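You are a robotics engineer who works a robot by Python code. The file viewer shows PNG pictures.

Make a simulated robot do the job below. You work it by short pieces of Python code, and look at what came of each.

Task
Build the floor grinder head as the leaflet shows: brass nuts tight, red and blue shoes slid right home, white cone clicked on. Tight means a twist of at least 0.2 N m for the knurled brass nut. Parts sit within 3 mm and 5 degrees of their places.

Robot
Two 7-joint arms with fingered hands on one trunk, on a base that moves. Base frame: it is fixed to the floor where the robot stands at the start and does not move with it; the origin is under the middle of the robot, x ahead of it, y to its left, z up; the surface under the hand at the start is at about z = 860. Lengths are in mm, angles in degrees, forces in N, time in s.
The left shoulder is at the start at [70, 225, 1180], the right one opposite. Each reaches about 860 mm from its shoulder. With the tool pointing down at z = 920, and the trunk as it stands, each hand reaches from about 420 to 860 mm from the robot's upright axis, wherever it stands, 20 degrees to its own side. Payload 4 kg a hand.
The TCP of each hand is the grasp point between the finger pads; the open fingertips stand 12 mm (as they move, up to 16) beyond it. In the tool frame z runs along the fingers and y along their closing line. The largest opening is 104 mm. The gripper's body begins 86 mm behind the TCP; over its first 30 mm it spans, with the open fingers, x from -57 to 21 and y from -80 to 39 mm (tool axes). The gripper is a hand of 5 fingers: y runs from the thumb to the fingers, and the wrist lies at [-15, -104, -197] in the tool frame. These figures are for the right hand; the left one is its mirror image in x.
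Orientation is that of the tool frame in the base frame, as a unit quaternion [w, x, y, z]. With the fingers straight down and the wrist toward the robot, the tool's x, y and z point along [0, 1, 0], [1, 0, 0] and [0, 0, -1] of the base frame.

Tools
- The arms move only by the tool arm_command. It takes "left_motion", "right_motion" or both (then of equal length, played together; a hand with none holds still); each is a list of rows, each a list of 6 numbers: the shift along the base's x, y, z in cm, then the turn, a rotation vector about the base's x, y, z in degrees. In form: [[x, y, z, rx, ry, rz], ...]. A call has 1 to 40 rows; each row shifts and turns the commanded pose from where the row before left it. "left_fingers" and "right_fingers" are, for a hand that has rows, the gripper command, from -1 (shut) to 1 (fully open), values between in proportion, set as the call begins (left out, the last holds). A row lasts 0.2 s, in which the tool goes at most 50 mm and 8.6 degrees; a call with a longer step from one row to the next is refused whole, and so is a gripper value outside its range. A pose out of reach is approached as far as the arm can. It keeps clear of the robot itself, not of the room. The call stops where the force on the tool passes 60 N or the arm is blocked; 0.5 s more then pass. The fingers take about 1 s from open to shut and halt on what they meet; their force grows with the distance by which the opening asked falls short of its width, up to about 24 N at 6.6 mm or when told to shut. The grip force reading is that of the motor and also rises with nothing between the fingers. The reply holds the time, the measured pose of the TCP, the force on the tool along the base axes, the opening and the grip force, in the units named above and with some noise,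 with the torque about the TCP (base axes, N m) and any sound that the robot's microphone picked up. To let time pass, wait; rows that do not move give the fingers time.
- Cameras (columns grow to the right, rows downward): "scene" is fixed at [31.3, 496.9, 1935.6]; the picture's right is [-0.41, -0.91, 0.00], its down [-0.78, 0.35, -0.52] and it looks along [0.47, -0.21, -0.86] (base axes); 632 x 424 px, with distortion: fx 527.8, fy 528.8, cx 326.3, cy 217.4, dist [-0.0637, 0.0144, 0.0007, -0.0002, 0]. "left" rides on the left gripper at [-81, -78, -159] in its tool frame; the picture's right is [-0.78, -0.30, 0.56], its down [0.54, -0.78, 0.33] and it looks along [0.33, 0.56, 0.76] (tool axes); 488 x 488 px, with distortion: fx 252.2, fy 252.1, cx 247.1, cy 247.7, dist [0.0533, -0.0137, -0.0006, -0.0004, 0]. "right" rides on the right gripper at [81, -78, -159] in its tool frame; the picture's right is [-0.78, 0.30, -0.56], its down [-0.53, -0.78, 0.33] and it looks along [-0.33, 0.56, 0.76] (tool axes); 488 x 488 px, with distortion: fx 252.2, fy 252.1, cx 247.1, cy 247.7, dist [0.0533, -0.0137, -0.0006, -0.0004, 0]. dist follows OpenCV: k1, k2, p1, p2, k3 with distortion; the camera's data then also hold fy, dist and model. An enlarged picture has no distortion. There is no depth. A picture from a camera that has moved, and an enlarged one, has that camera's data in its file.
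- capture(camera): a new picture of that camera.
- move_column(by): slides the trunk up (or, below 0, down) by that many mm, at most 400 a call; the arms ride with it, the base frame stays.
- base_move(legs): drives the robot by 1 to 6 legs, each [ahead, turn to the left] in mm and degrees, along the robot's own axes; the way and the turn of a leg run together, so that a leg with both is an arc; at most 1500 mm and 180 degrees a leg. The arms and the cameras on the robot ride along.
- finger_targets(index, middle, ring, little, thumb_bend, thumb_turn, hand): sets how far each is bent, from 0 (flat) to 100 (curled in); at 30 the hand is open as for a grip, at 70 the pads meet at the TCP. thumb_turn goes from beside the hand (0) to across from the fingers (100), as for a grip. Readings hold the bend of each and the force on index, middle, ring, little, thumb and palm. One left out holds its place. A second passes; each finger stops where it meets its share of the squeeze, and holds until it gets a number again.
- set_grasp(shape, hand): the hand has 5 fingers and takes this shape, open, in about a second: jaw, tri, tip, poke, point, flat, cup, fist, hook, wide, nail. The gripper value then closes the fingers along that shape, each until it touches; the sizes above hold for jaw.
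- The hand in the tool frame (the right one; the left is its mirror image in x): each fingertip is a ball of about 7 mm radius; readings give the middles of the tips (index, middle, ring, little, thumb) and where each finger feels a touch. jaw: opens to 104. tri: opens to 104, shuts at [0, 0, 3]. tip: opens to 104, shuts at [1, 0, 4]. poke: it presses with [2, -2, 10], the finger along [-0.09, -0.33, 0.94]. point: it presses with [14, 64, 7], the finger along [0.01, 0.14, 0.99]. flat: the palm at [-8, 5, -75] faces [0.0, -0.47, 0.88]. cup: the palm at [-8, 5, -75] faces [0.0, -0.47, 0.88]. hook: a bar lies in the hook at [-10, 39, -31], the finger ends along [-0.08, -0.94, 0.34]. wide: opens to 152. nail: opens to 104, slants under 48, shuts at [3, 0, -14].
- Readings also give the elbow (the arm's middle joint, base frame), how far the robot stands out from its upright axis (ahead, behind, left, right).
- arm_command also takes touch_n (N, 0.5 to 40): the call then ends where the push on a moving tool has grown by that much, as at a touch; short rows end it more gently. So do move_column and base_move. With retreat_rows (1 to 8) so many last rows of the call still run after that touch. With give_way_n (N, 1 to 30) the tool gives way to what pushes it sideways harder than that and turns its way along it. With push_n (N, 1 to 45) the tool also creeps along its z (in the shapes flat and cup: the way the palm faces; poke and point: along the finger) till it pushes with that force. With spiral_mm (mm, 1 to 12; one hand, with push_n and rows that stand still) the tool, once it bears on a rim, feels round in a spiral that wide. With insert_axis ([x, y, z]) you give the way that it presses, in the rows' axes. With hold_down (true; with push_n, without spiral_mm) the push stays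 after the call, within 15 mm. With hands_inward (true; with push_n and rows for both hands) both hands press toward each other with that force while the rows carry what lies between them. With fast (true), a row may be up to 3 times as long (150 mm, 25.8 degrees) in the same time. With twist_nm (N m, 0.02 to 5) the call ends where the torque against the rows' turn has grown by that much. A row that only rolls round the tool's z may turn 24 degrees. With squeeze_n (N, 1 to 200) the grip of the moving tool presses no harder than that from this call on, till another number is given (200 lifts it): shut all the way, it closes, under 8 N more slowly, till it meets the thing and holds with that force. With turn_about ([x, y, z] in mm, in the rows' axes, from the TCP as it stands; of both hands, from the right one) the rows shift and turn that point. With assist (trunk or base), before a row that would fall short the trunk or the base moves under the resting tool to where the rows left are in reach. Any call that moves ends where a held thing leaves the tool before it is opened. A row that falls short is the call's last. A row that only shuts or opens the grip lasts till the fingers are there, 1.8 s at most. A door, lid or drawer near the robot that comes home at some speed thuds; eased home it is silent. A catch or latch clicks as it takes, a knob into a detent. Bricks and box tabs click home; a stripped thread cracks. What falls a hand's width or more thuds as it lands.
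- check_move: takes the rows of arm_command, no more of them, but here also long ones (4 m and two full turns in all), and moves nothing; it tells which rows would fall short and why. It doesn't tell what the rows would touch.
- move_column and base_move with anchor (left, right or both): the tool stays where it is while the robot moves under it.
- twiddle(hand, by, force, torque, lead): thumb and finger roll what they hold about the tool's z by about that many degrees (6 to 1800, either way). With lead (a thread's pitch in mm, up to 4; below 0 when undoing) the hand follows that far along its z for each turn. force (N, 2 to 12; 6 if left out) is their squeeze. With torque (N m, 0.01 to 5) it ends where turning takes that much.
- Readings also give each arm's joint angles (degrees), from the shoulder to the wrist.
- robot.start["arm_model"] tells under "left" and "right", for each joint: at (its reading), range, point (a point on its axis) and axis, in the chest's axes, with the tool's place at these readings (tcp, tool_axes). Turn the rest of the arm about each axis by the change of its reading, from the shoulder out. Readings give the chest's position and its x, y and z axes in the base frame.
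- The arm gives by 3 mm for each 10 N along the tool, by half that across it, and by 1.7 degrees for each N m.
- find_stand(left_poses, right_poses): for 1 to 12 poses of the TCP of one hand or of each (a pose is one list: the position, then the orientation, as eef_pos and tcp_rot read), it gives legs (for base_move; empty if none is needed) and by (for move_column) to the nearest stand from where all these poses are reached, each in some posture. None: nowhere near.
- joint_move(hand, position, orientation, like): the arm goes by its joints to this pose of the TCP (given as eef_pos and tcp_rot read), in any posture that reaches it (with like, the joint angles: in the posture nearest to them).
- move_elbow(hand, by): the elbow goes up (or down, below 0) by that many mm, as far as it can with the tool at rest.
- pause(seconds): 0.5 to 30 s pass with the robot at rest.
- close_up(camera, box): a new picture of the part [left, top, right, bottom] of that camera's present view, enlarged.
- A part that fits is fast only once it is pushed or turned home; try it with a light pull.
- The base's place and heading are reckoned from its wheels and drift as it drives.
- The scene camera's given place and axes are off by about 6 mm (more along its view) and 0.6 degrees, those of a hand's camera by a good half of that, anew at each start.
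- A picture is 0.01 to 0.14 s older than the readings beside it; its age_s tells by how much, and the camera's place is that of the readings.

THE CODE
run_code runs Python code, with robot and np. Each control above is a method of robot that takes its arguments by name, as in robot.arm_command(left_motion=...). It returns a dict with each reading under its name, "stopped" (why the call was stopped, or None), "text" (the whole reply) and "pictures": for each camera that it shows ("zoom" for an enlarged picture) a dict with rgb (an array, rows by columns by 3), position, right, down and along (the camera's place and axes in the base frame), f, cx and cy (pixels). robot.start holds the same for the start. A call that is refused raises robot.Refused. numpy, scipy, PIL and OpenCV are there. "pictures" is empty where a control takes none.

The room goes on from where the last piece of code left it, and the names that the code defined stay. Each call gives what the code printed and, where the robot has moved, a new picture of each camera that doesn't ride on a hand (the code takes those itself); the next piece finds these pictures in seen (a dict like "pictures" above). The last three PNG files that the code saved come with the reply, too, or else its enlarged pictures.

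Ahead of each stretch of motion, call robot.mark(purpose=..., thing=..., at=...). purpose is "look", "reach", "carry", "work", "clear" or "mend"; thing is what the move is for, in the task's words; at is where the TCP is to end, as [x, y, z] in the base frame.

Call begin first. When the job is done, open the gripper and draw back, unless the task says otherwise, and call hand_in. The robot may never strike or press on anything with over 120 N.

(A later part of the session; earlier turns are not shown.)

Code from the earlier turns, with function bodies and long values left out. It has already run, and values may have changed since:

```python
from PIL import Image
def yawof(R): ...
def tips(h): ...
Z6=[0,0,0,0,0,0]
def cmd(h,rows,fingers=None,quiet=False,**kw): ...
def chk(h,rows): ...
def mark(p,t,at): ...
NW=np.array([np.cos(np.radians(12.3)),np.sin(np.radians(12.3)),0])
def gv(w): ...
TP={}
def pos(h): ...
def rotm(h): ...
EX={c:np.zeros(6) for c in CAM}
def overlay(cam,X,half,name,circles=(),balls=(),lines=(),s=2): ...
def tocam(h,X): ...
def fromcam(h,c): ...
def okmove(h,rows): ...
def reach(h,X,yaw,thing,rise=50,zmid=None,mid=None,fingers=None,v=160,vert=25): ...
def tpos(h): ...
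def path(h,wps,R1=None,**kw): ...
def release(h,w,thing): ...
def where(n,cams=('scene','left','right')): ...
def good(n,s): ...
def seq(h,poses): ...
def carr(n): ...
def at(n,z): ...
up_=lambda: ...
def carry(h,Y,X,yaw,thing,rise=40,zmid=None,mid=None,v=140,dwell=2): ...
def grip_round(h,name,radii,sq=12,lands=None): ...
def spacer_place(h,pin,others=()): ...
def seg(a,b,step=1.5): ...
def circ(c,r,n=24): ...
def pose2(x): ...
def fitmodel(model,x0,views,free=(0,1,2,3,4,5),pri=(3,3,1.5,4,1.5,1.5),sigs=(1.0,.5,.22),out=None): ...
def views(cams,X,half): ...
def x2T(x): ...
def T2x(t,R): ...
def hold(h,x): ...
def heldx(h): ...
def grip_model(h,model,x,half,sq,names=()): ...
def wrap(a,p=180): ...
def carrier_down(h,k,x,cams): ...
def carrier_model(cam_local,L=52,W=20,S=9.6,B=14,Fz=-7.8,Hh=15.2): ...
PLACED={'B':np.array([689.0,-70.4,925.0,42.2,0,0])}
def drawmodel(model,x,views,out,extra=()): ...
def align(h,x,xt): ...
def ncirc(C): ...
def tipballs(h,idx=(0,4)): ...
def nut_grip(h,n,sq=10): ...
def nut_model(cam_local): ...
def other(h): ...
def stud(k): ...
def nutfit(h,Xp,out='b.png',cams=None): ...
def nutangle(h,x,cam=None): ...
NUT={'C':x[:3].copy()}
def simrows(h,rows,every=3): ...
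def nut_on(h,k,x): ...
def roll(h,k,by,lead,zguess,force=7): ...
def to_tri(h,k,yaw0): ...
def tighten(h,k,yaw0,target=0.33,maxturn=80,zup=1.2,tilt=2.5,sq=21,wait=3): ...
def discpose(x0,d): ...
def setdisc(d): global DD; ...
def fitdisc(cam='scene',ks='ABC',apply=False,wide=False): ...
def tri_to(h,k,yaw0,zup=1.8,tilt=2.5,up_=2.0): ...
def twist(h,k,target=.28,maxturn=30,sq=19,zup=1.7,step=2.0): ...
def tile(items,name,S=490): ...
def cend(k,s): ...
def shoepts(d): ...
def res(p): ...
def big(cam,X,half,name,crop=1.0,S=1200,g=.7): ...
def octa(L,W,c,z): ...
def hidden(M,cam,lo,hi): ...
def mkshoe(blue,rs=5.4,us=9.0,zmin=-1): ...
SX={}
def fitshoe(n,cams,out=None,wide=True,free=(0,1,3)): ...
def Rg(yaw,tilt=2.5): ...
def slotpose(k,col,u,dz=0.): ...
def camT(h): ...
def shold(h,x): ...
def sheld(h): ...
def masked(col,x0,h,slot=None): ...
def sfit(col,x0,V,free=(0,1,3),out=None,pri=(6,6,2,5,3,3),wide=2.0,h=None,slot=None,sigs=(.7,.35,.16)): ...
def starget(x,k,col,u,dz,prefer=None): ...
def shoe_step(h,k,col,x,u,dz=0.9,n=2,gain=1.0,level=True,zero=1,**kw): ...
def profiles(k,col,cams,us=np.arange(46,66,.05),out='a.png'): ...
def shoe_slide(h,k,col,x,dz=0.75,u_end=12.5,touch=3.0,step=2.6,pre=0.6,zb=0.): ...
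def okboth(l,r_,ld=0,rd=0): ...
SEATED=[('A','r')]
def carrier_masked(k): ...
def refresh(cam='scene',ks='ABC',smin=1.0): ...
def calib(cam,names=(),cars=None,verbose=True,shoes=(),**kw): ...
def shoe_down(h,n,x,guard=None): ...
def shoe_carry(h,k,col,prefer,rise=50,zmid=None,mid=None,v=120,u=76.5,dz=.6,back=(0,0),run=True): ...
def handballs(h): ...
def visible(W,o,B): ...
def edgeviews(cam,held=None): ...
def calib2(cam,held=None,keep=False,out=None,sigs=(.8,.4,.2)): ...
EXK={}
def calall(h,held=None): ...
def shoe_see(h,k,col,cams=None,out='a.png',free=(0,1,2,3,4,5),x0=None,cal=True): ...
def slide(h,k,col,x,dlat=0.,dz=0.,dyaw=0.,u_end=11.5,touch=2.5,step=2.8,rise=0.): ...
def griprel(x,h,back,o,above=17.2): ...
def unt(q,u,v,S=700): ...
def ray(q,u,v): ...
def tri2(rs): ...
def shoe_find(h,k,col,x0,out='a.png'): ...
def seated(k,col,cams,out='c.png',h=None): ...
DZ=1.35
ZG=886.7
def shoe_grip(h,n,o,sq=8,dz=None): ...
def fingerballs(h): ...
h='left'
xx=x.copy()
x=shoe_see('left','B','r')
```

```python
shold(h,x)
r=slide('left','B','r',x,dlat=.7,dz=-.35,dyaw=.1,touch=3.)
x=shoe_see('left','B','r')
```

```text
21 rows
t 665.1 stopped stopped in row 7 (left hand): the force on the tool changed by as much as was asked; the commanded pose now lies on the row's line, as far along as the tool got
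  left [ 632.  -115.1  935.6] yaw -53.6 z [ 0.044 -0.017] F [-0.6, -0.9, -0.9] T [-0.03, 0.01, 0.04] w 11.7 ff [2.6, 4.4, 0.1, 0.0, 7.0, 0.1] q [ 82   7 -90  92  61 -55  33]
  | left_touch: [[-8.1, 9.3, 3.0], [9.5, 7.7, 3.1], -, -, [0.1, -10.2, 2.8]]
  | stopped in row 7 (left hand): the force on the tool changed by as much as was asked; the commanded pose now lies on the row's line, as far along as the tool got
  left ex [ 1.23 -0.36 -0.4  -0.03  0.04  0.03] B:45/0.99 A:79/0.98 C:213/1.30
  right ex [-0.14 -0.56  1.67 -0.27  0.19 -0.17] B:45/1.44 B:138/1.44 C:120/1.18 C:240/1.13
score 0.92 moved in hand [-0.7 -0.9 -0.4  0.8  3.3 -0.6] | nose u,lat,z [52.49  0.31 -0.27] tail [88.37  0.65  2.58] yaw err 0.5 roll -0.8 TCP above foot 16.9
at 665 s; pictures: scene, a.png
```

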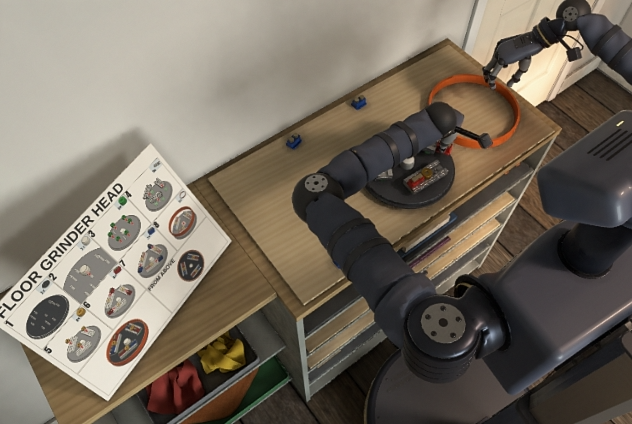

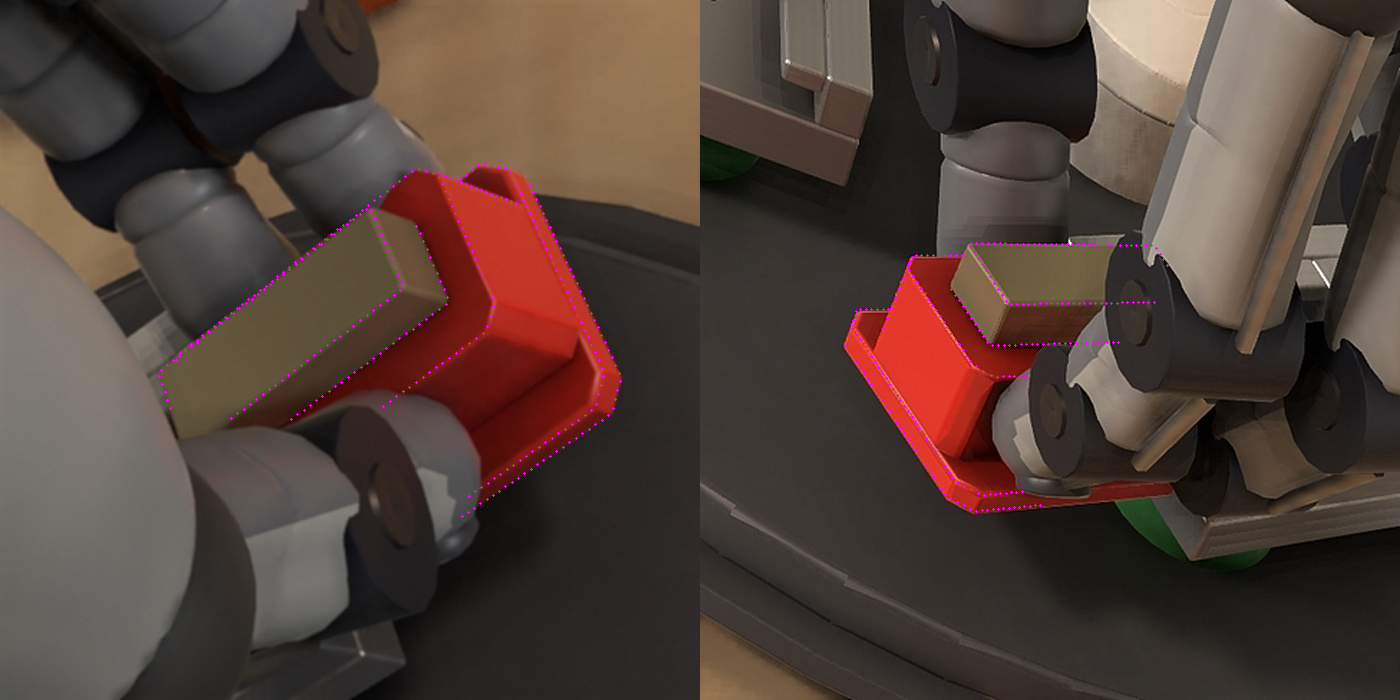

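```python
shold(h,x)
r=shoe_step('left','B','r',x,53.2,dz=1.75,n=3,gain=.9)
x=shoe_see('left','B','r')
```

```text
shift [-1.62 -1.02  0.59] turn [ 3.4 -3.  -0.6]
t 666.8 stopped None
  left [ 631.2 -115.   935.1] yaw -54.3 z [0.101 0.043] F [-0.6, -0.5, -1.1] T [0.03, 0.05, 0.01] w 11.6 ff [2.7, 4.3, 0.0, 0.0, 7.1, 0.1] q [ 83   6 -92  93  58 -58  34]
  | left_touch: [[-9.2, 9.6, 3.1], [9.7, 8.1, 2.9], -, -, [0.2, -9.9, 3.1]]
  left ex [ 1.06 -0.4   0.24 -0.03  0.01  0.02] B:52/0.98 A:79/0.99 C:208/1.27
  right ex [-0.6  -0.53  2.29 -0.34  0.16 -0.21] B:48/1.43 B:147/1.39 C:116/1.09 C:240/1.16
score 0.92 moved in hand [ 0.2  0.2  0.   0.6 -1.2 -0.2] | nose u,lat,z [51.46 -0.55  1.75] tail [87.45 -0.17  0.87] yaw err 0.6 roll -0.4 TCP above foot 16.9
at 667 s; pictures: scene, a.png
```

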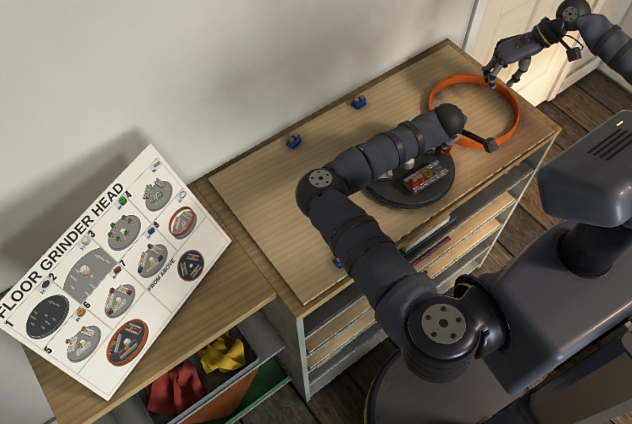

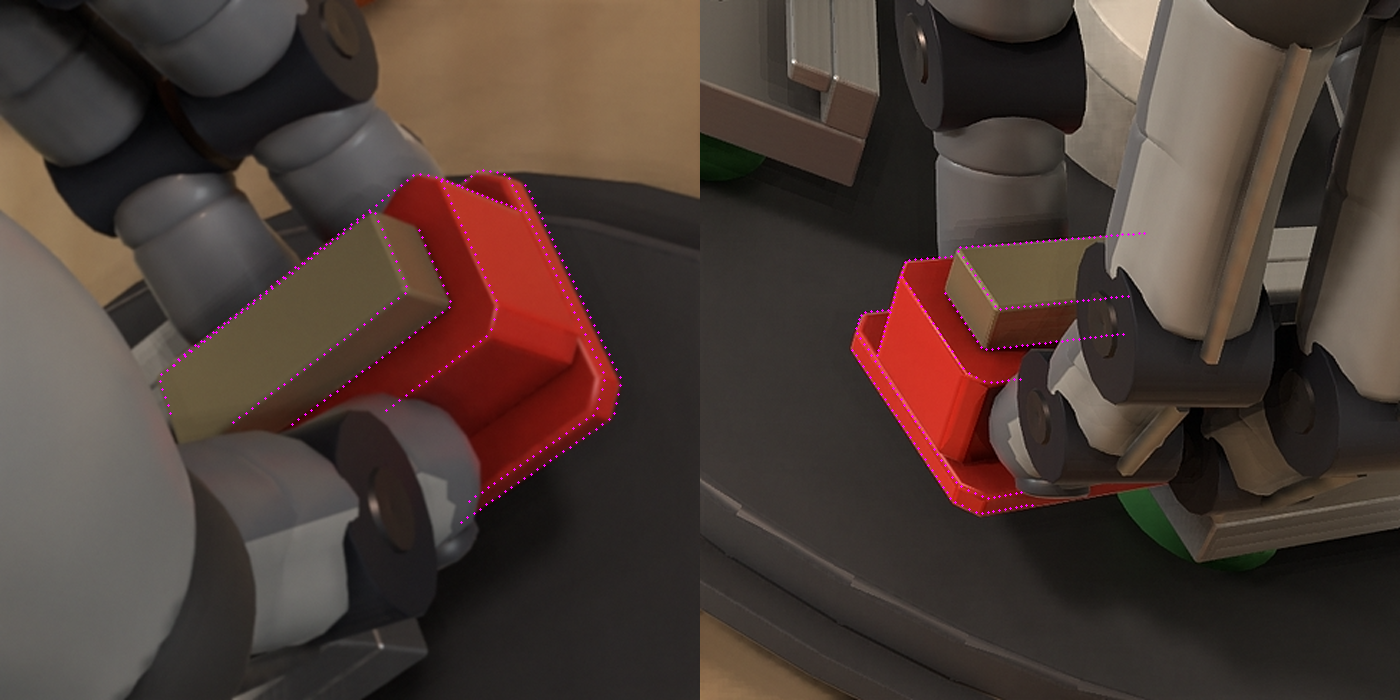

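```python
shold(h,x)
r=slide('left','B','r',x,dlat=.2,dz=0.,dyaw=-.3,touch=4.,rise=.5,u_end=11)
x=shoe_see('left','B','r')
```

```text
20 rows
t 671.9 stopped stopped in row 20 (left hand): the force on the tool changed by as much as was asked; the commanded pose now lies on the row's line, as far along as the tool got
  left [662.3 -88.4 937.2] yaw -54.2 z [0.102 0.042] F [0.4, 1.7, 1.7] T [-0.02, 0.01, 0.02] w 7.8 ff [4.2, 0.9, 0.0, 0.0, 5.3, 0.0] q [ 83   8 -90  89  61 -56  27]
  | left_touch: [[-8.6, 10.9, 4.9], [4.9, 7.3, 6.3], -, -, [-0.8, -8.4, 3.0]]
  | stopped in row 20 (left hand): the force on the tool changed by as much as was asked; the commanded pose now lies on the row's line, as far along as the tool got
  left ex [ 0.23 -1.52  0.99 -0.16 -0.17  0.03] B:132/0.90 B:42/1.04 A:79/0.96 C:51/1.29 C:214/1.29
  right ex [ 1.07 -2.62  1.44 -0.09  0.12  0.08] B:110/1.02 B:85/1.27 A:114/1.08 C:120/1.02 C:240/1.15
score 0.47 moved in hand [-1.2  1.4  0.3 -1.2  0.6  2.1] | nose u,lat,z [11.78 -2.44  5.2 ] tail [47.78 -2.72  4.66] yaw err -0.4 roll 1.4 TCP above foot 16.6
at 672 s; pictures: scene, a.png
```

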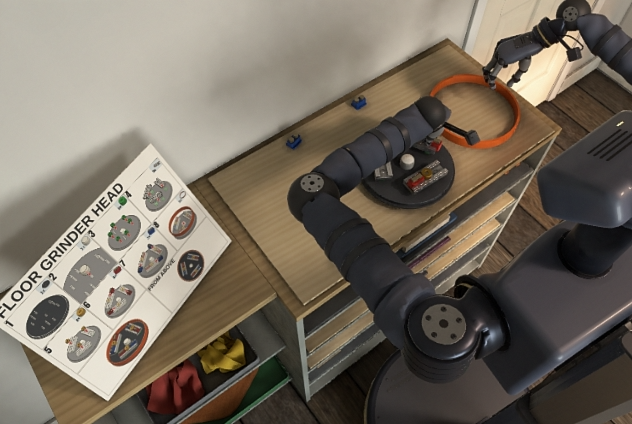

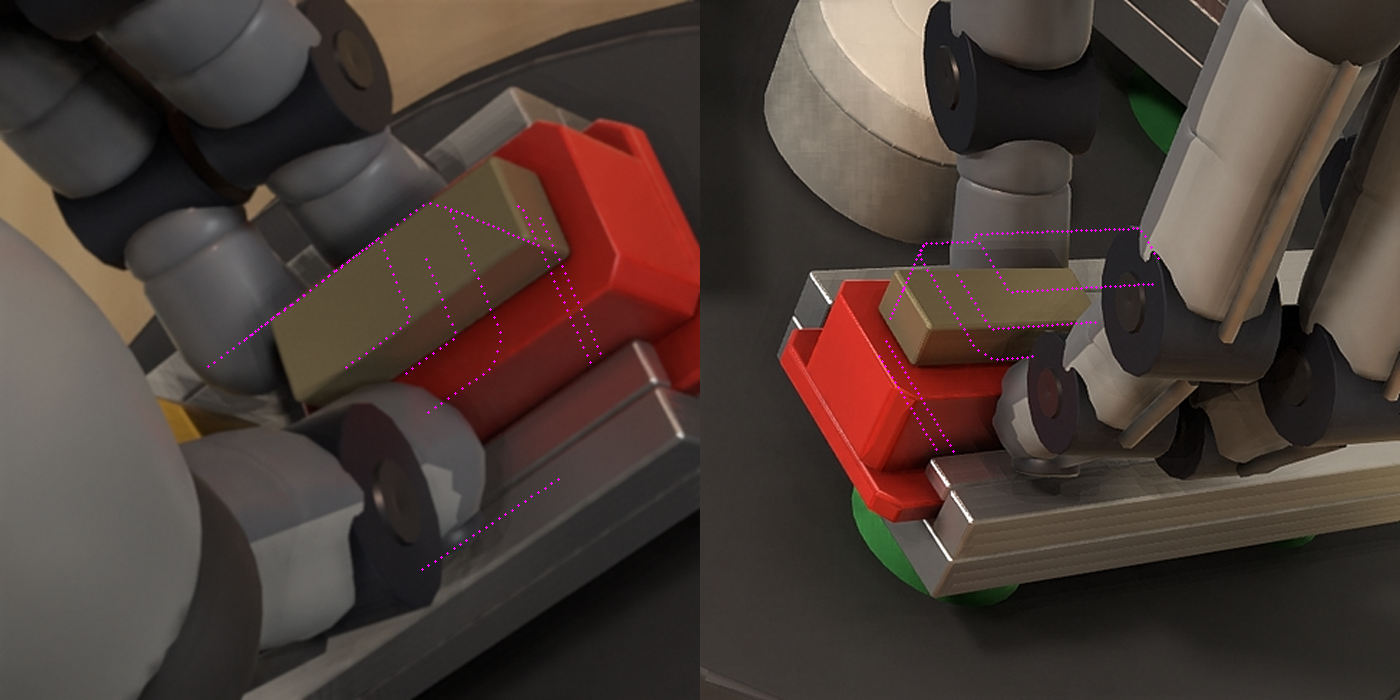

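```python
h='left'
def findin(h,k,col,us,cams=None,out='a.png'):
    best=None
    for u in us:
        xs,o=slotpose(k,col,u+18,1.); V=views(cams or [h,other(h)],xs[:3]+[0,0,12],32)
        xx,s=sfit(col,xs,V,h=h,slot=k,free=(0,1,2,3,4),wide=0,pri=(3,3,1,2,2,1.5),sigs=(.8,.4,.18))
        if best is None or s>best[1]: best=(xx,s)
    return shoe_see(h,k,col,x0=best[0],cal=False,out=out,cams=cams)
x=findin('left','B','r',(20,22,24,26))
def thumb_behind(h,k,col,x,gap=4.):
    xt,o=starget(x,k,col,0,0); ut=(x[:3]-xt[:3])@o+18
    yw=yawof(rotm(h)); yw+=((xt[3]+90-yw)+90)%180-90; R1=Rg(yw)
    th=rotm(h).T@(tips(h)[4]-pos(h)); T=xt[:3]+o*(ut+7+gap); T[2]=932.6; H=T-R1@th
    p0=tpos(h); back=(H-p0)@o; side=H-p0-o*back
    mark('reach',{'r':'red shoe','b':'blue shoe'}[col],H)
    rows=path(h,[p0+o*back*.35+[0,0,2.5],p0+o*(back+1)+side*.12+[0,0,1.5],H+o*2],R1,v=42); okmove(h,rows)
    return cmd(h,rows+[Z6])
mark('clear','red shoe',pos(h)); r=cmd(h,[[0,0,.1,0,0,0]],gv(31)); calall(h,x)
x=findin('left','B','r',[(x[:3]-slotpose('B','r',0)[0][:3])@slotpose('B','r',0)[1]-18])
r=thumb_behind(h,'B','r',x); calall(h,x)
x=shoe_see(h,'B','r',x0=x,cal=False)
xt,o=slotpose('B','r',0); lat=np.cross([0,0,1],o); print('thumb',((tips(h)[4]-pos(h)+tpos(h)-xt[:3])@np.stack([o,lat,[0,0,1]],1)).round(1))
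```

```text
score 0.88 moved in hand [-0.   0.   0.   0.1  0.  -0.1] | nose u,lat,z [24.17  0.38  0.96] tail [60.16 -0.55  1.15] yaw err -1.5 roll -0.1 TCP above foot 20.5
t 672.6 stopped None
  left [663.3 -89.2 938. ] yaw -54.2 z [0.1  0.04] F [0.1, 2.0, 4.3] T [-0.06, -0.04, 0.0] w 12.7 ff [0.0, 0.0, 0.1, 0.0, 0.0, 0.0] q [ 83   8 -90  89  61 -56  27]
  left ex [-0.29 -0.77 -0.15  0.02  0.02  0.32] B:84/0.76 B:38/0.36 A:79/1.03 C:214/1.26
  right ex [ 1.49  0.37  1.42 -0.14 -0.12  0.33] B:76/1.24 B:73/0.55 A:104/0.96 A:35/1.27 C:120/1.15 C:240/1.20
score 0.95 moved in hand [ 0.1 -0.1 -0.  -0.1  0.1  0.3] | nose u,lat,z [26.6   0.63  0.98] tail [62.59 -0.08  1.36] yaw err -1.1 roll 0.3 TCP above foot 19.6
t 675.0 stopped None
  left [ 636.2 -130.6  934.8] yaw -51.8 z [ 0.029 -0.027] F [0.0, 1.9, -0.7] T [-0.01, 0.03, 0.0] w 31.8 ff [0.0, 0.0, 0.1, 0.0, 0.0, 0.0] q [ 81   4 -89  88  60 -56  34]
  left ex [ 1.5  -0.26 -0.16  0.03  0.03  0.17] B:75/1.04 B:51/1.04 C:237/1.17
  right ex [ 1.78 -0.68  2.2  -0.4   0.05  0.27] B:27/0.40 B:41/1.23 C:120/1.13 C:240/1.16
score 0.76 moved in hand [-0.  -0.  -0.2  0.6  0.5 -0.2] | nose u,lat,z [26.62  0.46  0.94] tail [62.62  0.13  1.02] yaw err -0.5 roll 0.1 TCP above foot 16.5
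thumb [74.5 -7.4 12.2]
at 675 s; pictures: scene, a.png
```

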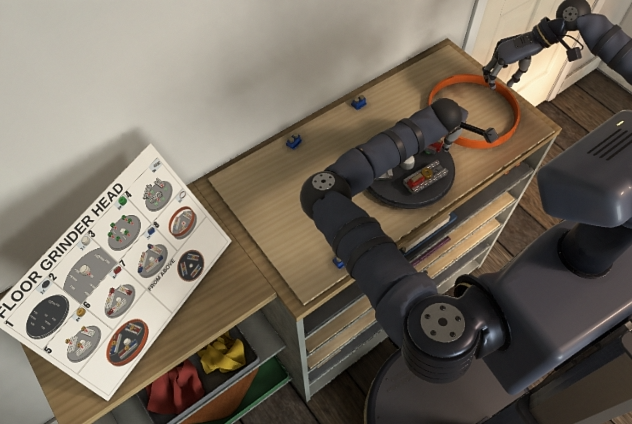

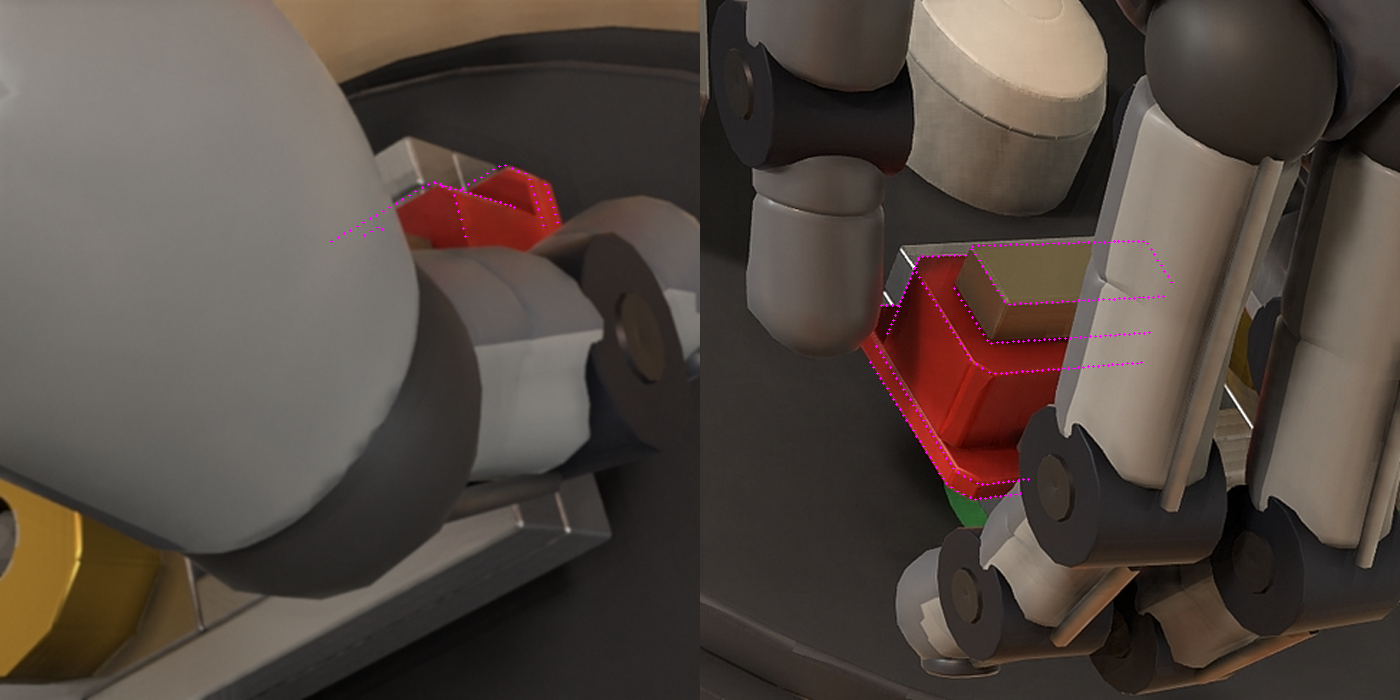

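```python
print(TP['right'][2]['position'],EXK)
def carrier_vis(k,held=None):
    B=handballs('left')+handballs('right'); x0=PLACED[k]; R=pose2(x0); base=carrier_masked(k)
    if held is not None: B+=[(held[:3]+pose2(held)@[u,0,z],r_) for u in(-11,0,11) for z,r_ in ((5,15),(16,11))]
    def model(cam):
        M,T=base(cam); kk=visible(M@R.T+x0[:3],R@cam+x0[:3],B); return M[kk],T[kk]
    return model
for cam,ex in (('scene',np.zeros(6)),('right',np.array([-0.17,-0.51,1.72,-0.28,0.23,-0.19])),('left',np.zeros(6))):
    EX[cam]=ex
    for k in 'ABC':
        V=views([cam],PLACED[k][:3],60)
        if not V: continue
        m=carrier_vis(k,x); n=len(m(pose2(PLACED[k]).T@(V[0]['position']-PLACED[k][:3]))[0])
        if n<40: continue
        xc,s=fitmodel(m,PLACED[k],V,free=(0,1,3),sigs=(1.5,1.,.5,.22),pri=(8,8,1,5,1,1),out='%s_%s.png'%(cam,k) if cam=='right' else None); print(cam,k,n,(xc-PLACED[k])[[0,1,3]].round(2),round(s,2))
```

```text
[ 596.69857475 -360.52714323 1149.36938018] {'left': ((np.float64(519.5), np.float64(-115.1), np.float64(1089.8)), array([ 1.4967561 , -0.25779231, -0.15730957,  0.02749131,  0.02932668,  0.1725118 ])), 'right': ((np.float64(596.7), np.float64(-360.5), np.float64(1149.4)), array([ 1.77686195, -0.68452256,  2.1996466 , -0.39911637,  0.05023777,  0.27130682]))}
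scene A 363 [ 0.32 -0.68 -0.45] 0.47
scene B 314 [-0.94 -2.83 -1.33] 0.45
scene C 350 [-0.16  0.02 -0.44] 1.37
right B 67 [-0.92 -0.71 -0.22] 1.17
right C 362 [ 0.11  0.98 -0.75] 1.08
left B 127 [-2.33 -1.36  0.17] 1.08
left C 361 [-0.9   0.02 -0.69] 0.79
at 675 s; pictures: right_B.png, right_C.png
```

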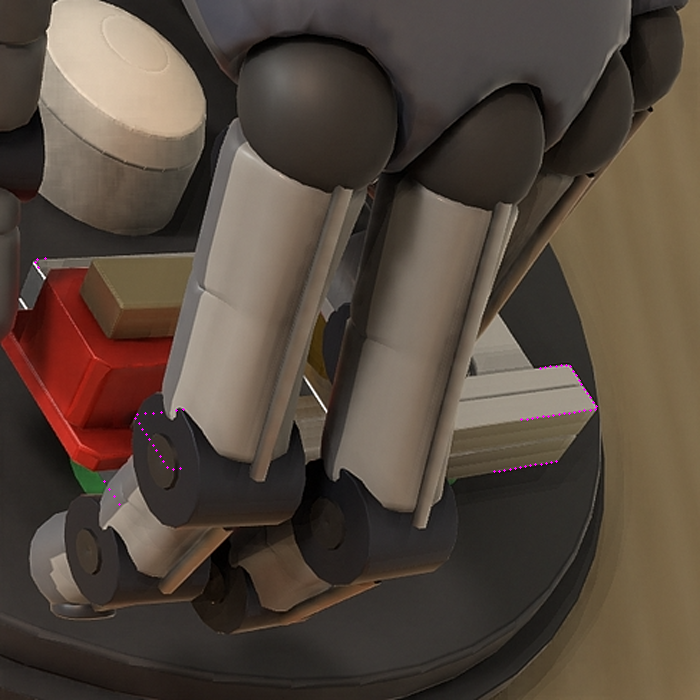

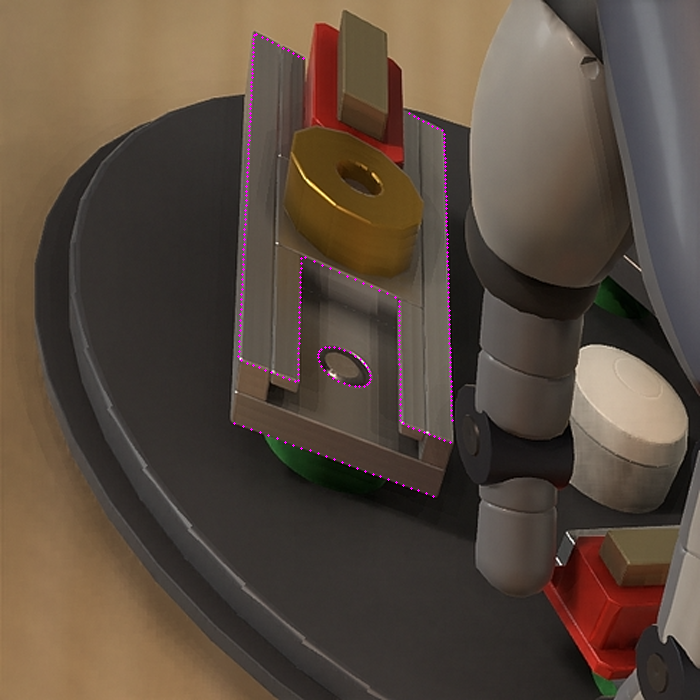

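```python
h='left'
PLACED['C']+=[-.1,.3,0,-.5,0,0]; PLACED['B']+=[-1.,-.8,0,-.2,0,0]; PLACED['A']+=[.45,-.2,0,-.45,0,0]
EXK.clear(); calall(h,x)
def thumb_push(h,k,col,touch=10.,u_end=52.5,zt=932.4):
    xt,o=slotpose(k,col,0); lat=np.cross([0,0,1],o); T=tips(h)[4]-pos(h)+tpos(h); u,l,z=(T-xt[:3])@np.stack([o,lat,[0,0,1]],1)
    print('thumb',round(u,1),round(l,1),round(z,1)); c=-lat*l+[0,0,zt-T[2]]
    n=int(np.ceil((u-2-59)/2.6)); m=int(np.ceil((59-u_end)/.8))
    rows=[c*.55-o*.6,c*.45-o*1.4]+[-o*(u-2-59)/n]*n+[-o*(59-u_end)/m]*m
    rows=[[*(d/10).round(4).tolist(),0,0,0] for d in rows]; mark('work',{'r':'red shoe','b':'blue shoe'}[col],tpos(h)+c-o*(u-56.5)); okmove(h,rows)
    return cmd(h,rows,touch_n=touch)
r=thumb_push(h,'B','r')
calall(h,slotpose('B','r',32,1)[0]); x=findin(h,'B','r',(14,16,18))
xt,o=slotpose('B','r',0); lat=np.cross([0,0,1],o); print('thumb',((tips(h)[4]-pos(h)+tpos(h)-xt[:3])@np.stack([o,lat,[0,0,1]],1)).round(1))
```

```text
left ex [ 0.74  0.03 -0.07  0.08 -0.01 -0.07] B:74/1.10 B:52/1.07 C:237/1.18
  right ex [-0.76 -0.14  1.62 -0.36  0.08 -0.16] B:30/0.52 B:42/1.47 C:86/1.14 C:203/1.10
thumb 73.8 -7.5 12.4
t 678.7 stopped None
  left [ 657.1 -124.5  937.9] yaw -51.7 z [ 0.03  -0.028] F [-2.5, -2.1, 0.3] T [0.06, 0.02, 0.07] w 30.3 ff [0.0, 0.0, 0.1, 0.1, 3.2, 0.0] q [ 81   4 -88  85  63 -56  29]
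  | left_touch: [-, -, -, -, [4.7, -24.1, 3.4]]
  left ex [-0.14 -0.62  0.28  0.2   0.01 -0.22] B:118/1.10 B:87/1.22 C:204/1.19
  right ex [-1.47  0.93  0.13 -0.27 -0.07 -0.07] B:113/1.06 A:43/0.98 C:120/1.22 C:240/1.19
score 0.88 moved in hand [ 0.2  1.1 -0.7 -0.1 -0.  -0.5] | nose u,lat,z [13.26 -0.45  0.53] tail [49.26 -0.87  0.53] yaw err -0.7 roll -0.5 TCP above foot 20.5
thumb [56.7  0.2 17.1]
at 679 s; pictures: scene, a.png
```

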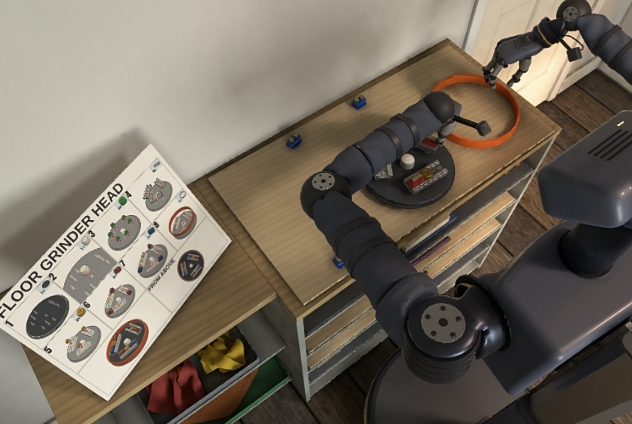

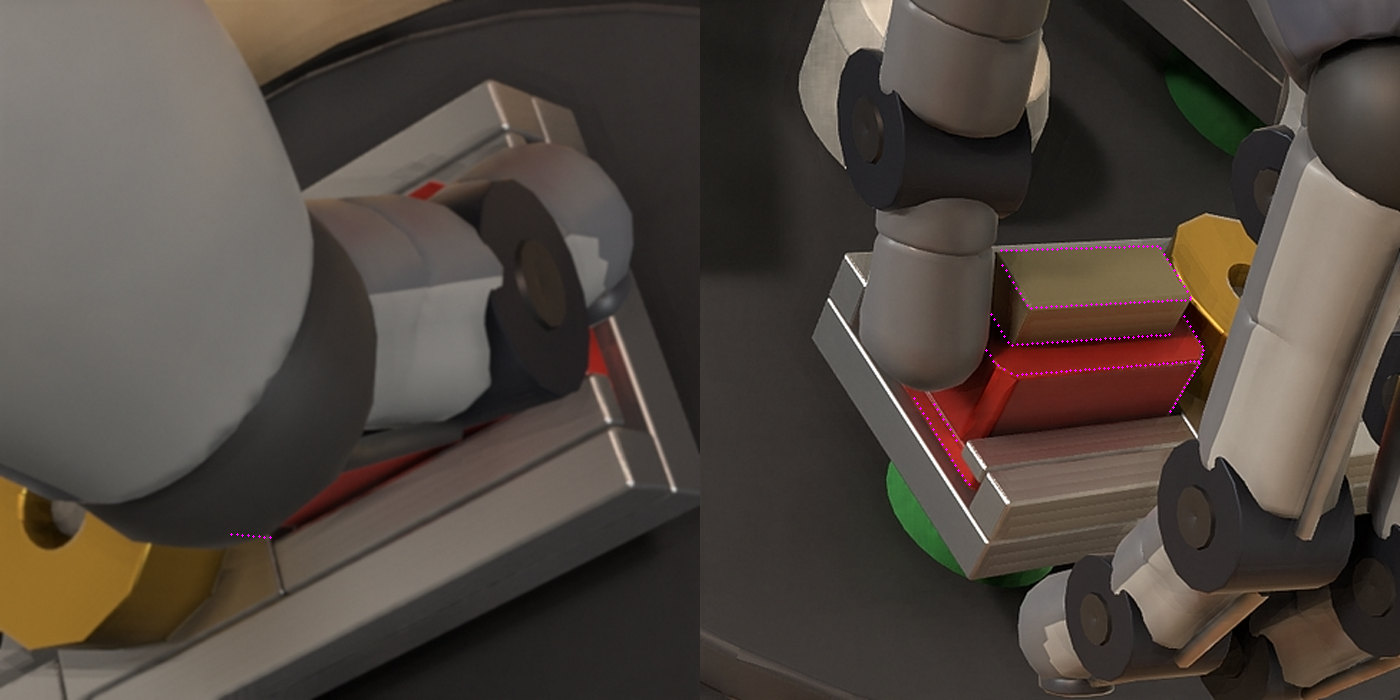

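```python
r=cmd(h,[[*(-o*.1).tolist(),0,0,0]]*7+[Z6],touch_n=6)
calall(h,slotpose('B','r',32,1)[0]); x=findin(h,'B','r',(14,))
print('thumb',((tips(h)[4]-pos(h)+tpos(h)-xt[:3])@np.stack([o,lat,[0,0,1]],1)).round(1))
V=views(['scene'],PLACED['C'][:3],60); xc,s=fitmodel(carrier_masked('C'),PLACED['C'],V,free=(0,1,3),sigs=(1.5,1.,.5,.22),pri=(8,8,1,5,1,1)); print((xc-PLACED['C']).round(2),s)
```

```text
t 680.8 stopped stopped in row 8 (left hand): the force on the tool changed by as much as was asked; the commanded pose now lies on the row's line, as far along as the tool got
  left [ 656.3 -125.4  938.8] yaw -51.4 z [ 0.025 -0.031] F [-4.5, -3.9, -0.4] T [0.0, 0.0, 0.15] w 31.0 ff [0.1, 0.0, 0.1, 0.1, 6.8, 0.1] q [ 81   4 -88  85  63 -56  29]
  | left_touch: [-, -, -, -, [6.1, -26.9, 4.4]]
  | stopped in row 8 (left hand): the force on the tool changed by as much as was asked; the commanded pose now lies on the row's line, as far along as the tool got
  left ex [-0.41 -0.22 -0.04  0.2  -0.09 -0.31] B:120/1.08 B:84/1.22 C:230/1.17
  right ex [-1.32  0.94  0.04 -0.22  0.01 -0.11] B:114/1.05 A:44/0.95 C:120/1.21 C:240/1.20
score 0.90 moved in hand [-0.4  0.2 -0.   0.1 -0.2 -0.9] | nose u,lat,z [14.5  -0.28  1.49] tail [50.49  0.07  2.06] yaw err 0.5 roll -0.9 TCP above foot 20.1
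thumb [56.4 -0.6 18. ]
[ 0.01 -0.3   0.    0.07  0.    0.  ] 1.371097391548054
at 681 s; pictures: scene, a.png
```

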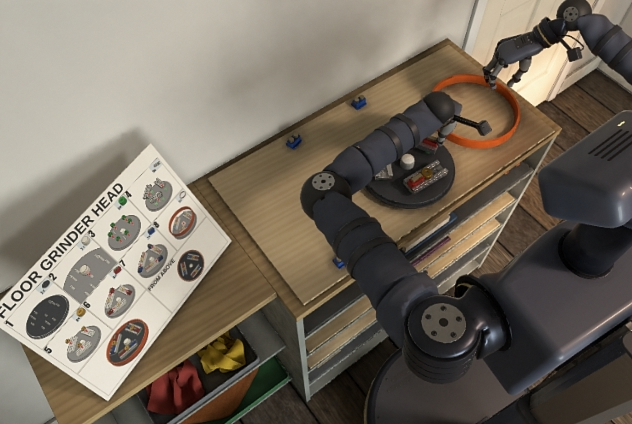

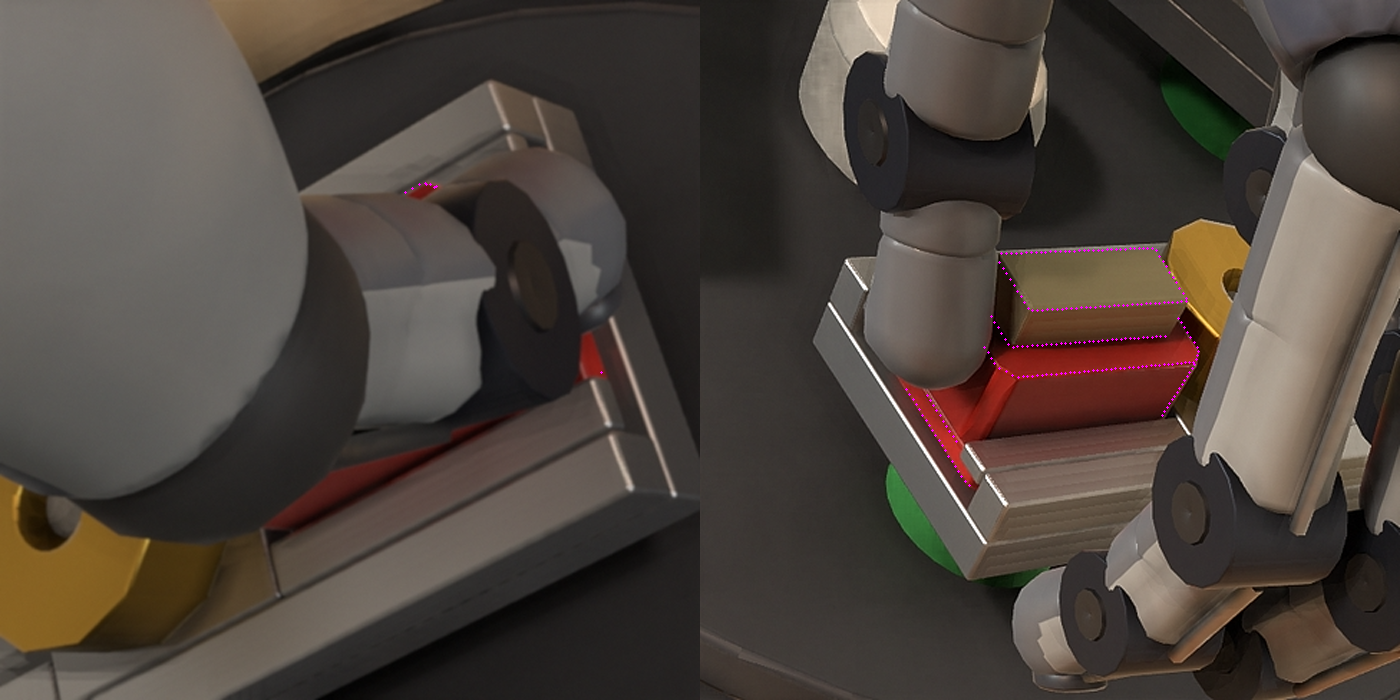

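```python
SEATED.append(('B','r')); h='left'
SX['b2']=fitshoe('b2',['scene','right'],'b.png')
X=SX['b2'][:3]*[1,1,0]+[0,0,ZG+30]-np.array([*NW[:2],0])*4
p0=pos(h); xt,o=slotpose('B','r',0)
rows=path(h,[p0+o*7+[0,0,8],p0+o*4+[0,0,42],[735,40,1000],X+[-14,-8,30],X],Rg(SX['b2'][3]-90),v=135,rfrac=(.2,.85)); chk(h,rows); simrows(h,rows,4)
```

```text
b2 ['scene', 'right'] [840.66 197.76 869.5  119.2    0.     0.  ] score 0.64 [ 0.4  0.1 -0.1]
check left every row is in reach
left fingertips at the last pose, as now bent (base frame): [[865.0, 204.0, 913.0], [855.0, 219.0, 913.0], [820.0, 218.0, 972.0], [814.0, 227.0, 978.0], [819.0, 189.0, 912.0]]
3 [ 85   4 -85  86  66 -59  29] elbow [ 503.  265. 1154.]
7 [ 87  14 -85  91  58 -67  50] elbow [ 493.  324. 1168.]
11 [ 87  22 -86  86  51 -77  68] elbow [ 479.  364. 1169.]
15 [ 84  19 -88  69  46 -79  78] elbow [ 482.  351. 1151.]
18 [ 82  18 -88  63  45 -74  77] elbow [ 484.  342. 1137.]
at 681 s; pictures: scene, b.png
```

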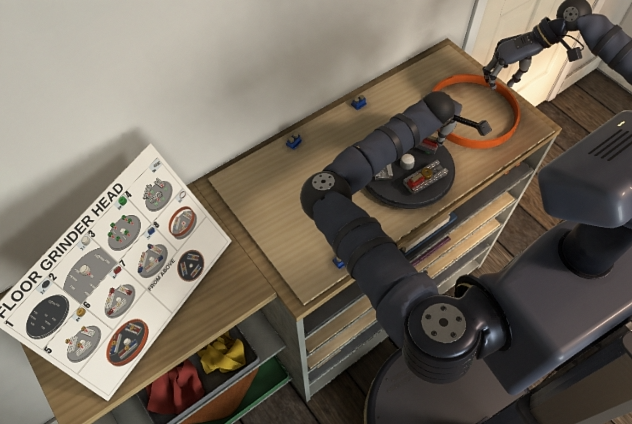

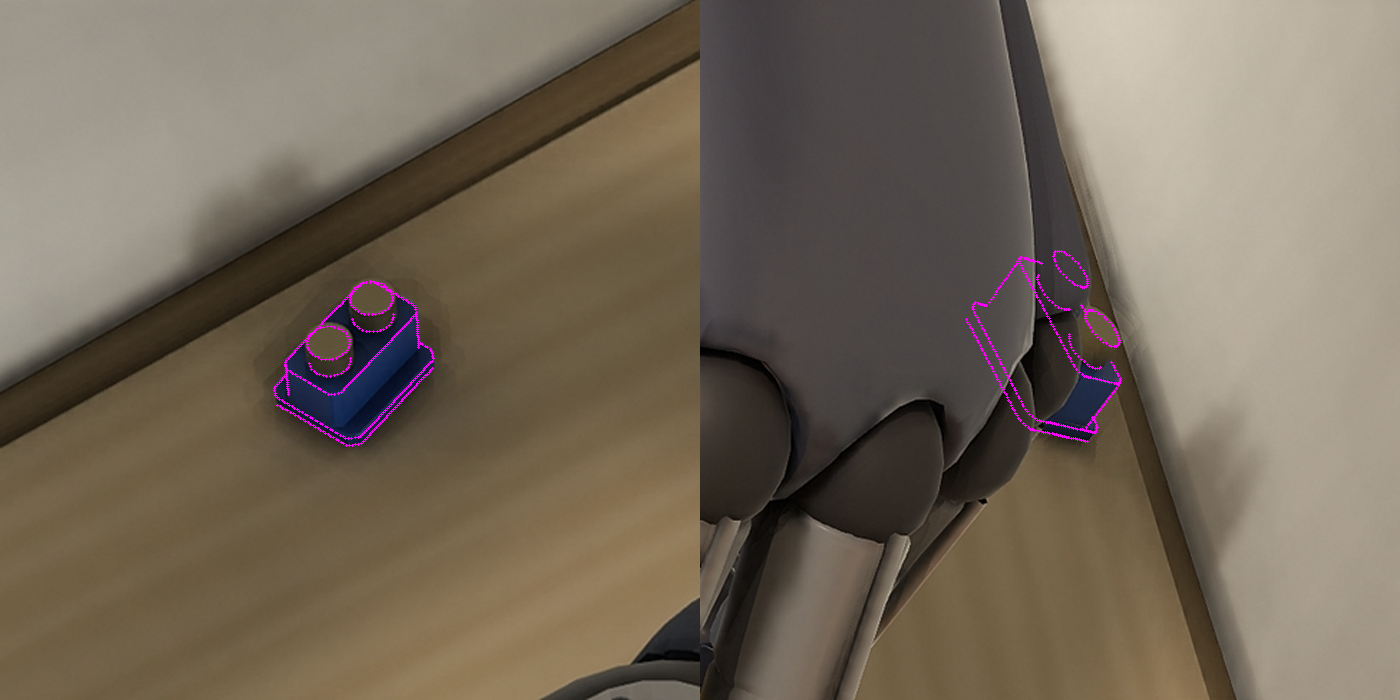

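```python
mark('reach','blue shoe',X)
r=cmd(h,rows+[Z6],gv(31))
refresh(); EXK.clear(); calall(h)
V=views([h],SX['b2'][:3]+[0,0,12],26)
x,s=sfit('b',SX['b2'],V,h=h,out='a.png'); print(x.round(2),s)
for k in 'ABC': seated(k,'r',['scene','right'],out='b.png' if k=='B' else None)
overlay('right',SX['b2'][:3]+[0,0,50],70,'c.png')
print('nut B angle',nutangle('right',np.array([*NUT['B'],0,0,0]),'right'))
```

```text
t 684.9 stopped None
  left [838.3 200.4 917. ] yaw 28.8 z [0.034 0.019] F [0.0, -0.3, -0.7] T [0.01, 0.01, -0.01] w 32.1 ff [0.1, 0.1, 0.0, 0.0, 0.0, 0.0] q [ 81  18 -87  63  44 -74  76]
  refresh A scene [ 0.04 -0.31  0.19] 1.4 
  refresh B scene [ 0.26 -0.56  0.33] 1.19 
  refresh C scene [ 0.04 -0.31  0.09] 1.47 
left no carriers in view
  right ex [-0.45 -1.34  1.77  0.03  0.34 -0.06] B:130/1.25 B:154/1.22 A:169/1.06 A:118/0.83 C:86/0.90 C:206/1.06
[840.23 197.03 869.5  119.73   0.     0.  ] 0.68850895859055
A r ['scene', 'right'] short of home 0.42 lat 0.20 z 0.74 yaw -0.2 score 1.04
B r ['scene', 'right'] short of home 0.28 lat 0.17 z 0.97 yaw -0.2 score 0.91
C r ['scene', 'right'] short of home 0.14 lat 0.21 z 1.41 yaw 0.2 score 1.04
nut B angle (np.float64(9.458476175386474), np.float64(0.1104200095060297))
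at 685 s; pictures: scene, a.png, b.png, c.png
```

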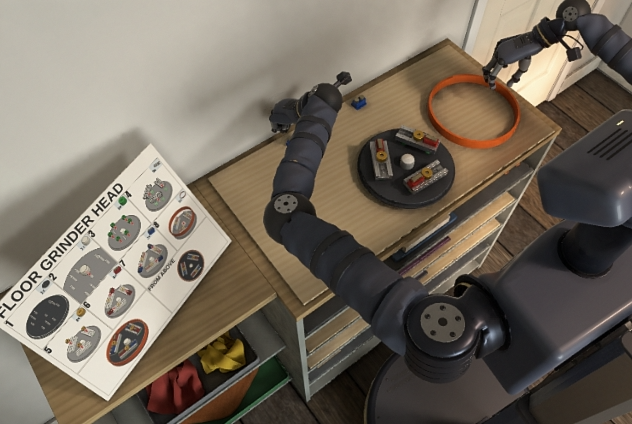

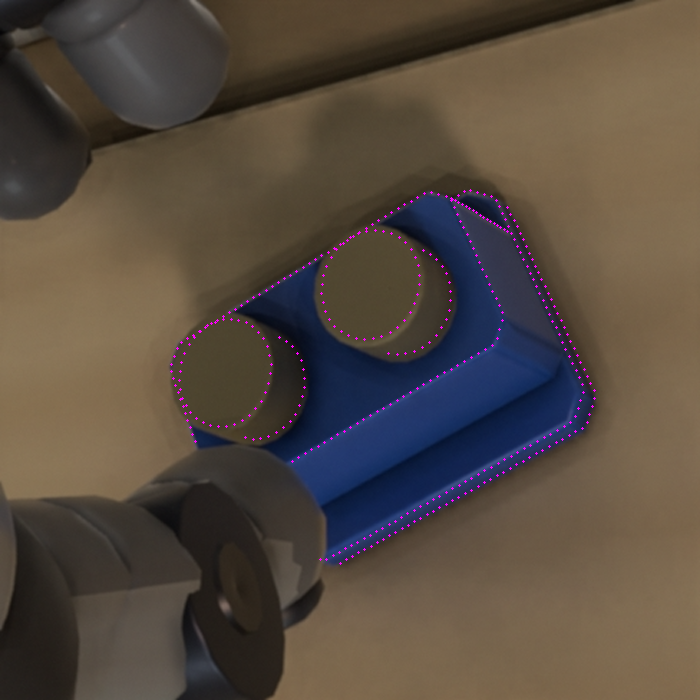

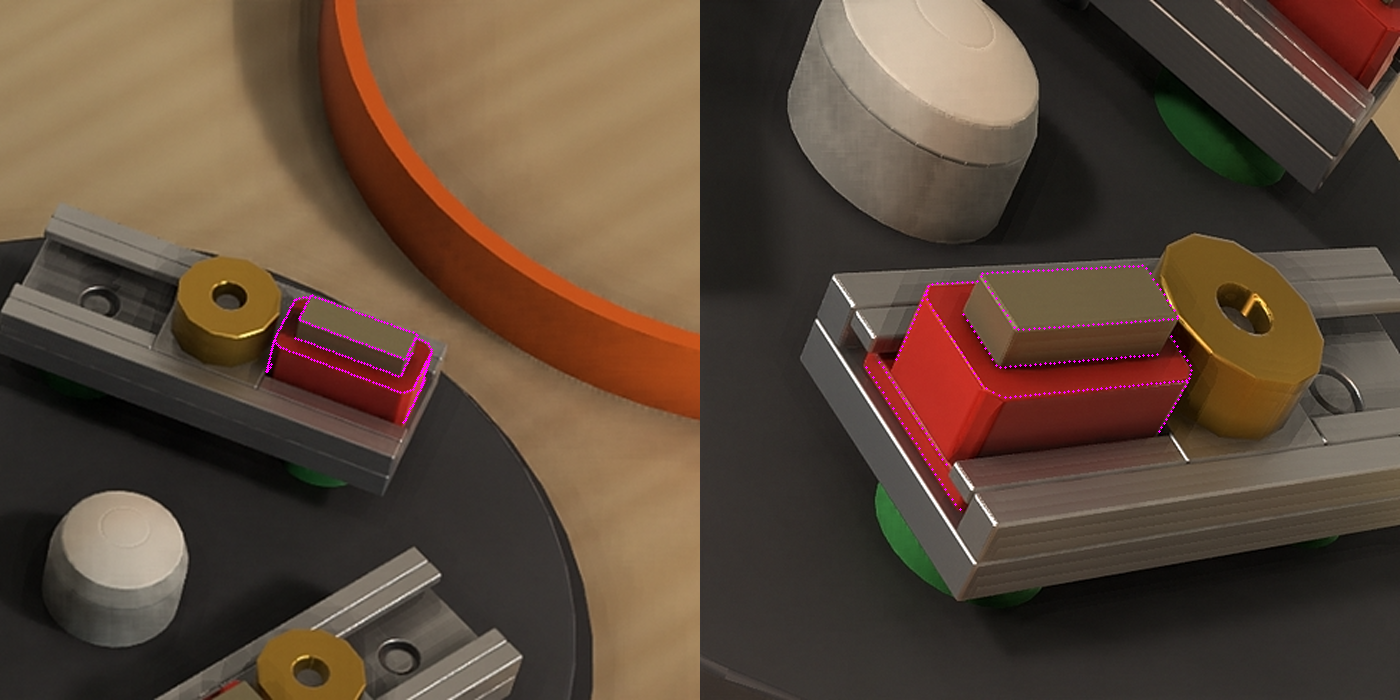

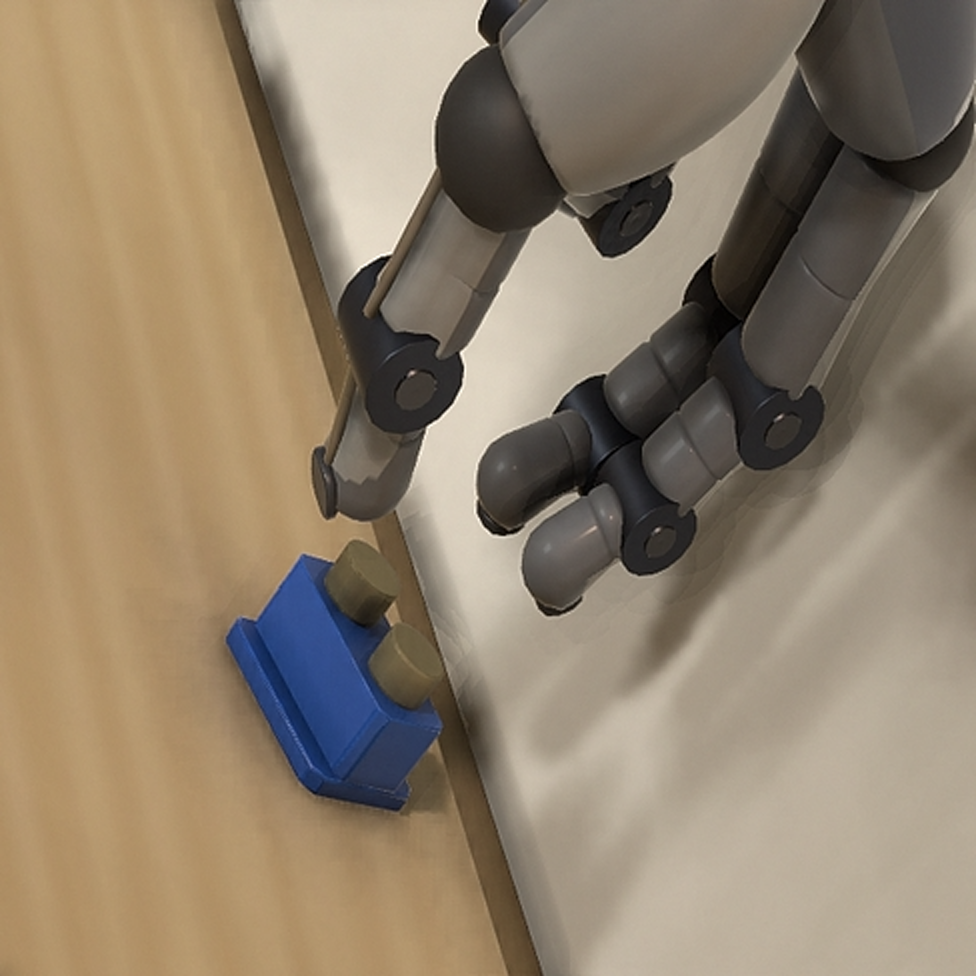

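```python
import glob,os
fs=sorted(glob.glob('*zoom*.png')+glob.glob('*/*zoom*.png'),key=os.path.getmtime); print(os.getcwd(),len(fs),fs[:3],fs[-3:])
im=Image.open(fs[-1]); print(im.info)
```

```text
/workdir/runs/start0 2201 ['pics/1779_zoom.png', 'pics/1844_zoom.png', 'pics/3002_zoom.png'] ['pics/2868_zoom.png', 'pics/2194_zoom.png', 'pics/123_zoom.png']
{}
at 685 s; pictures: none, as the robot has not moved
```

```python
fs=sorted(glob.glob('pics/*_zoom.png'),key=lambda f:int(f.split('/')[1].split('_')[0])); print(fs[-3:])
im=Image.open(fs[-1]); im.load(); print(im.info, getattr(im,'text',None))
```

```text
['pics/3190_zoom.png', 'pics/3191_zoom.png', 'pics/3192_zoom.png']
{} {}
at 685 s; pictures: none, as the robot has not moved
```

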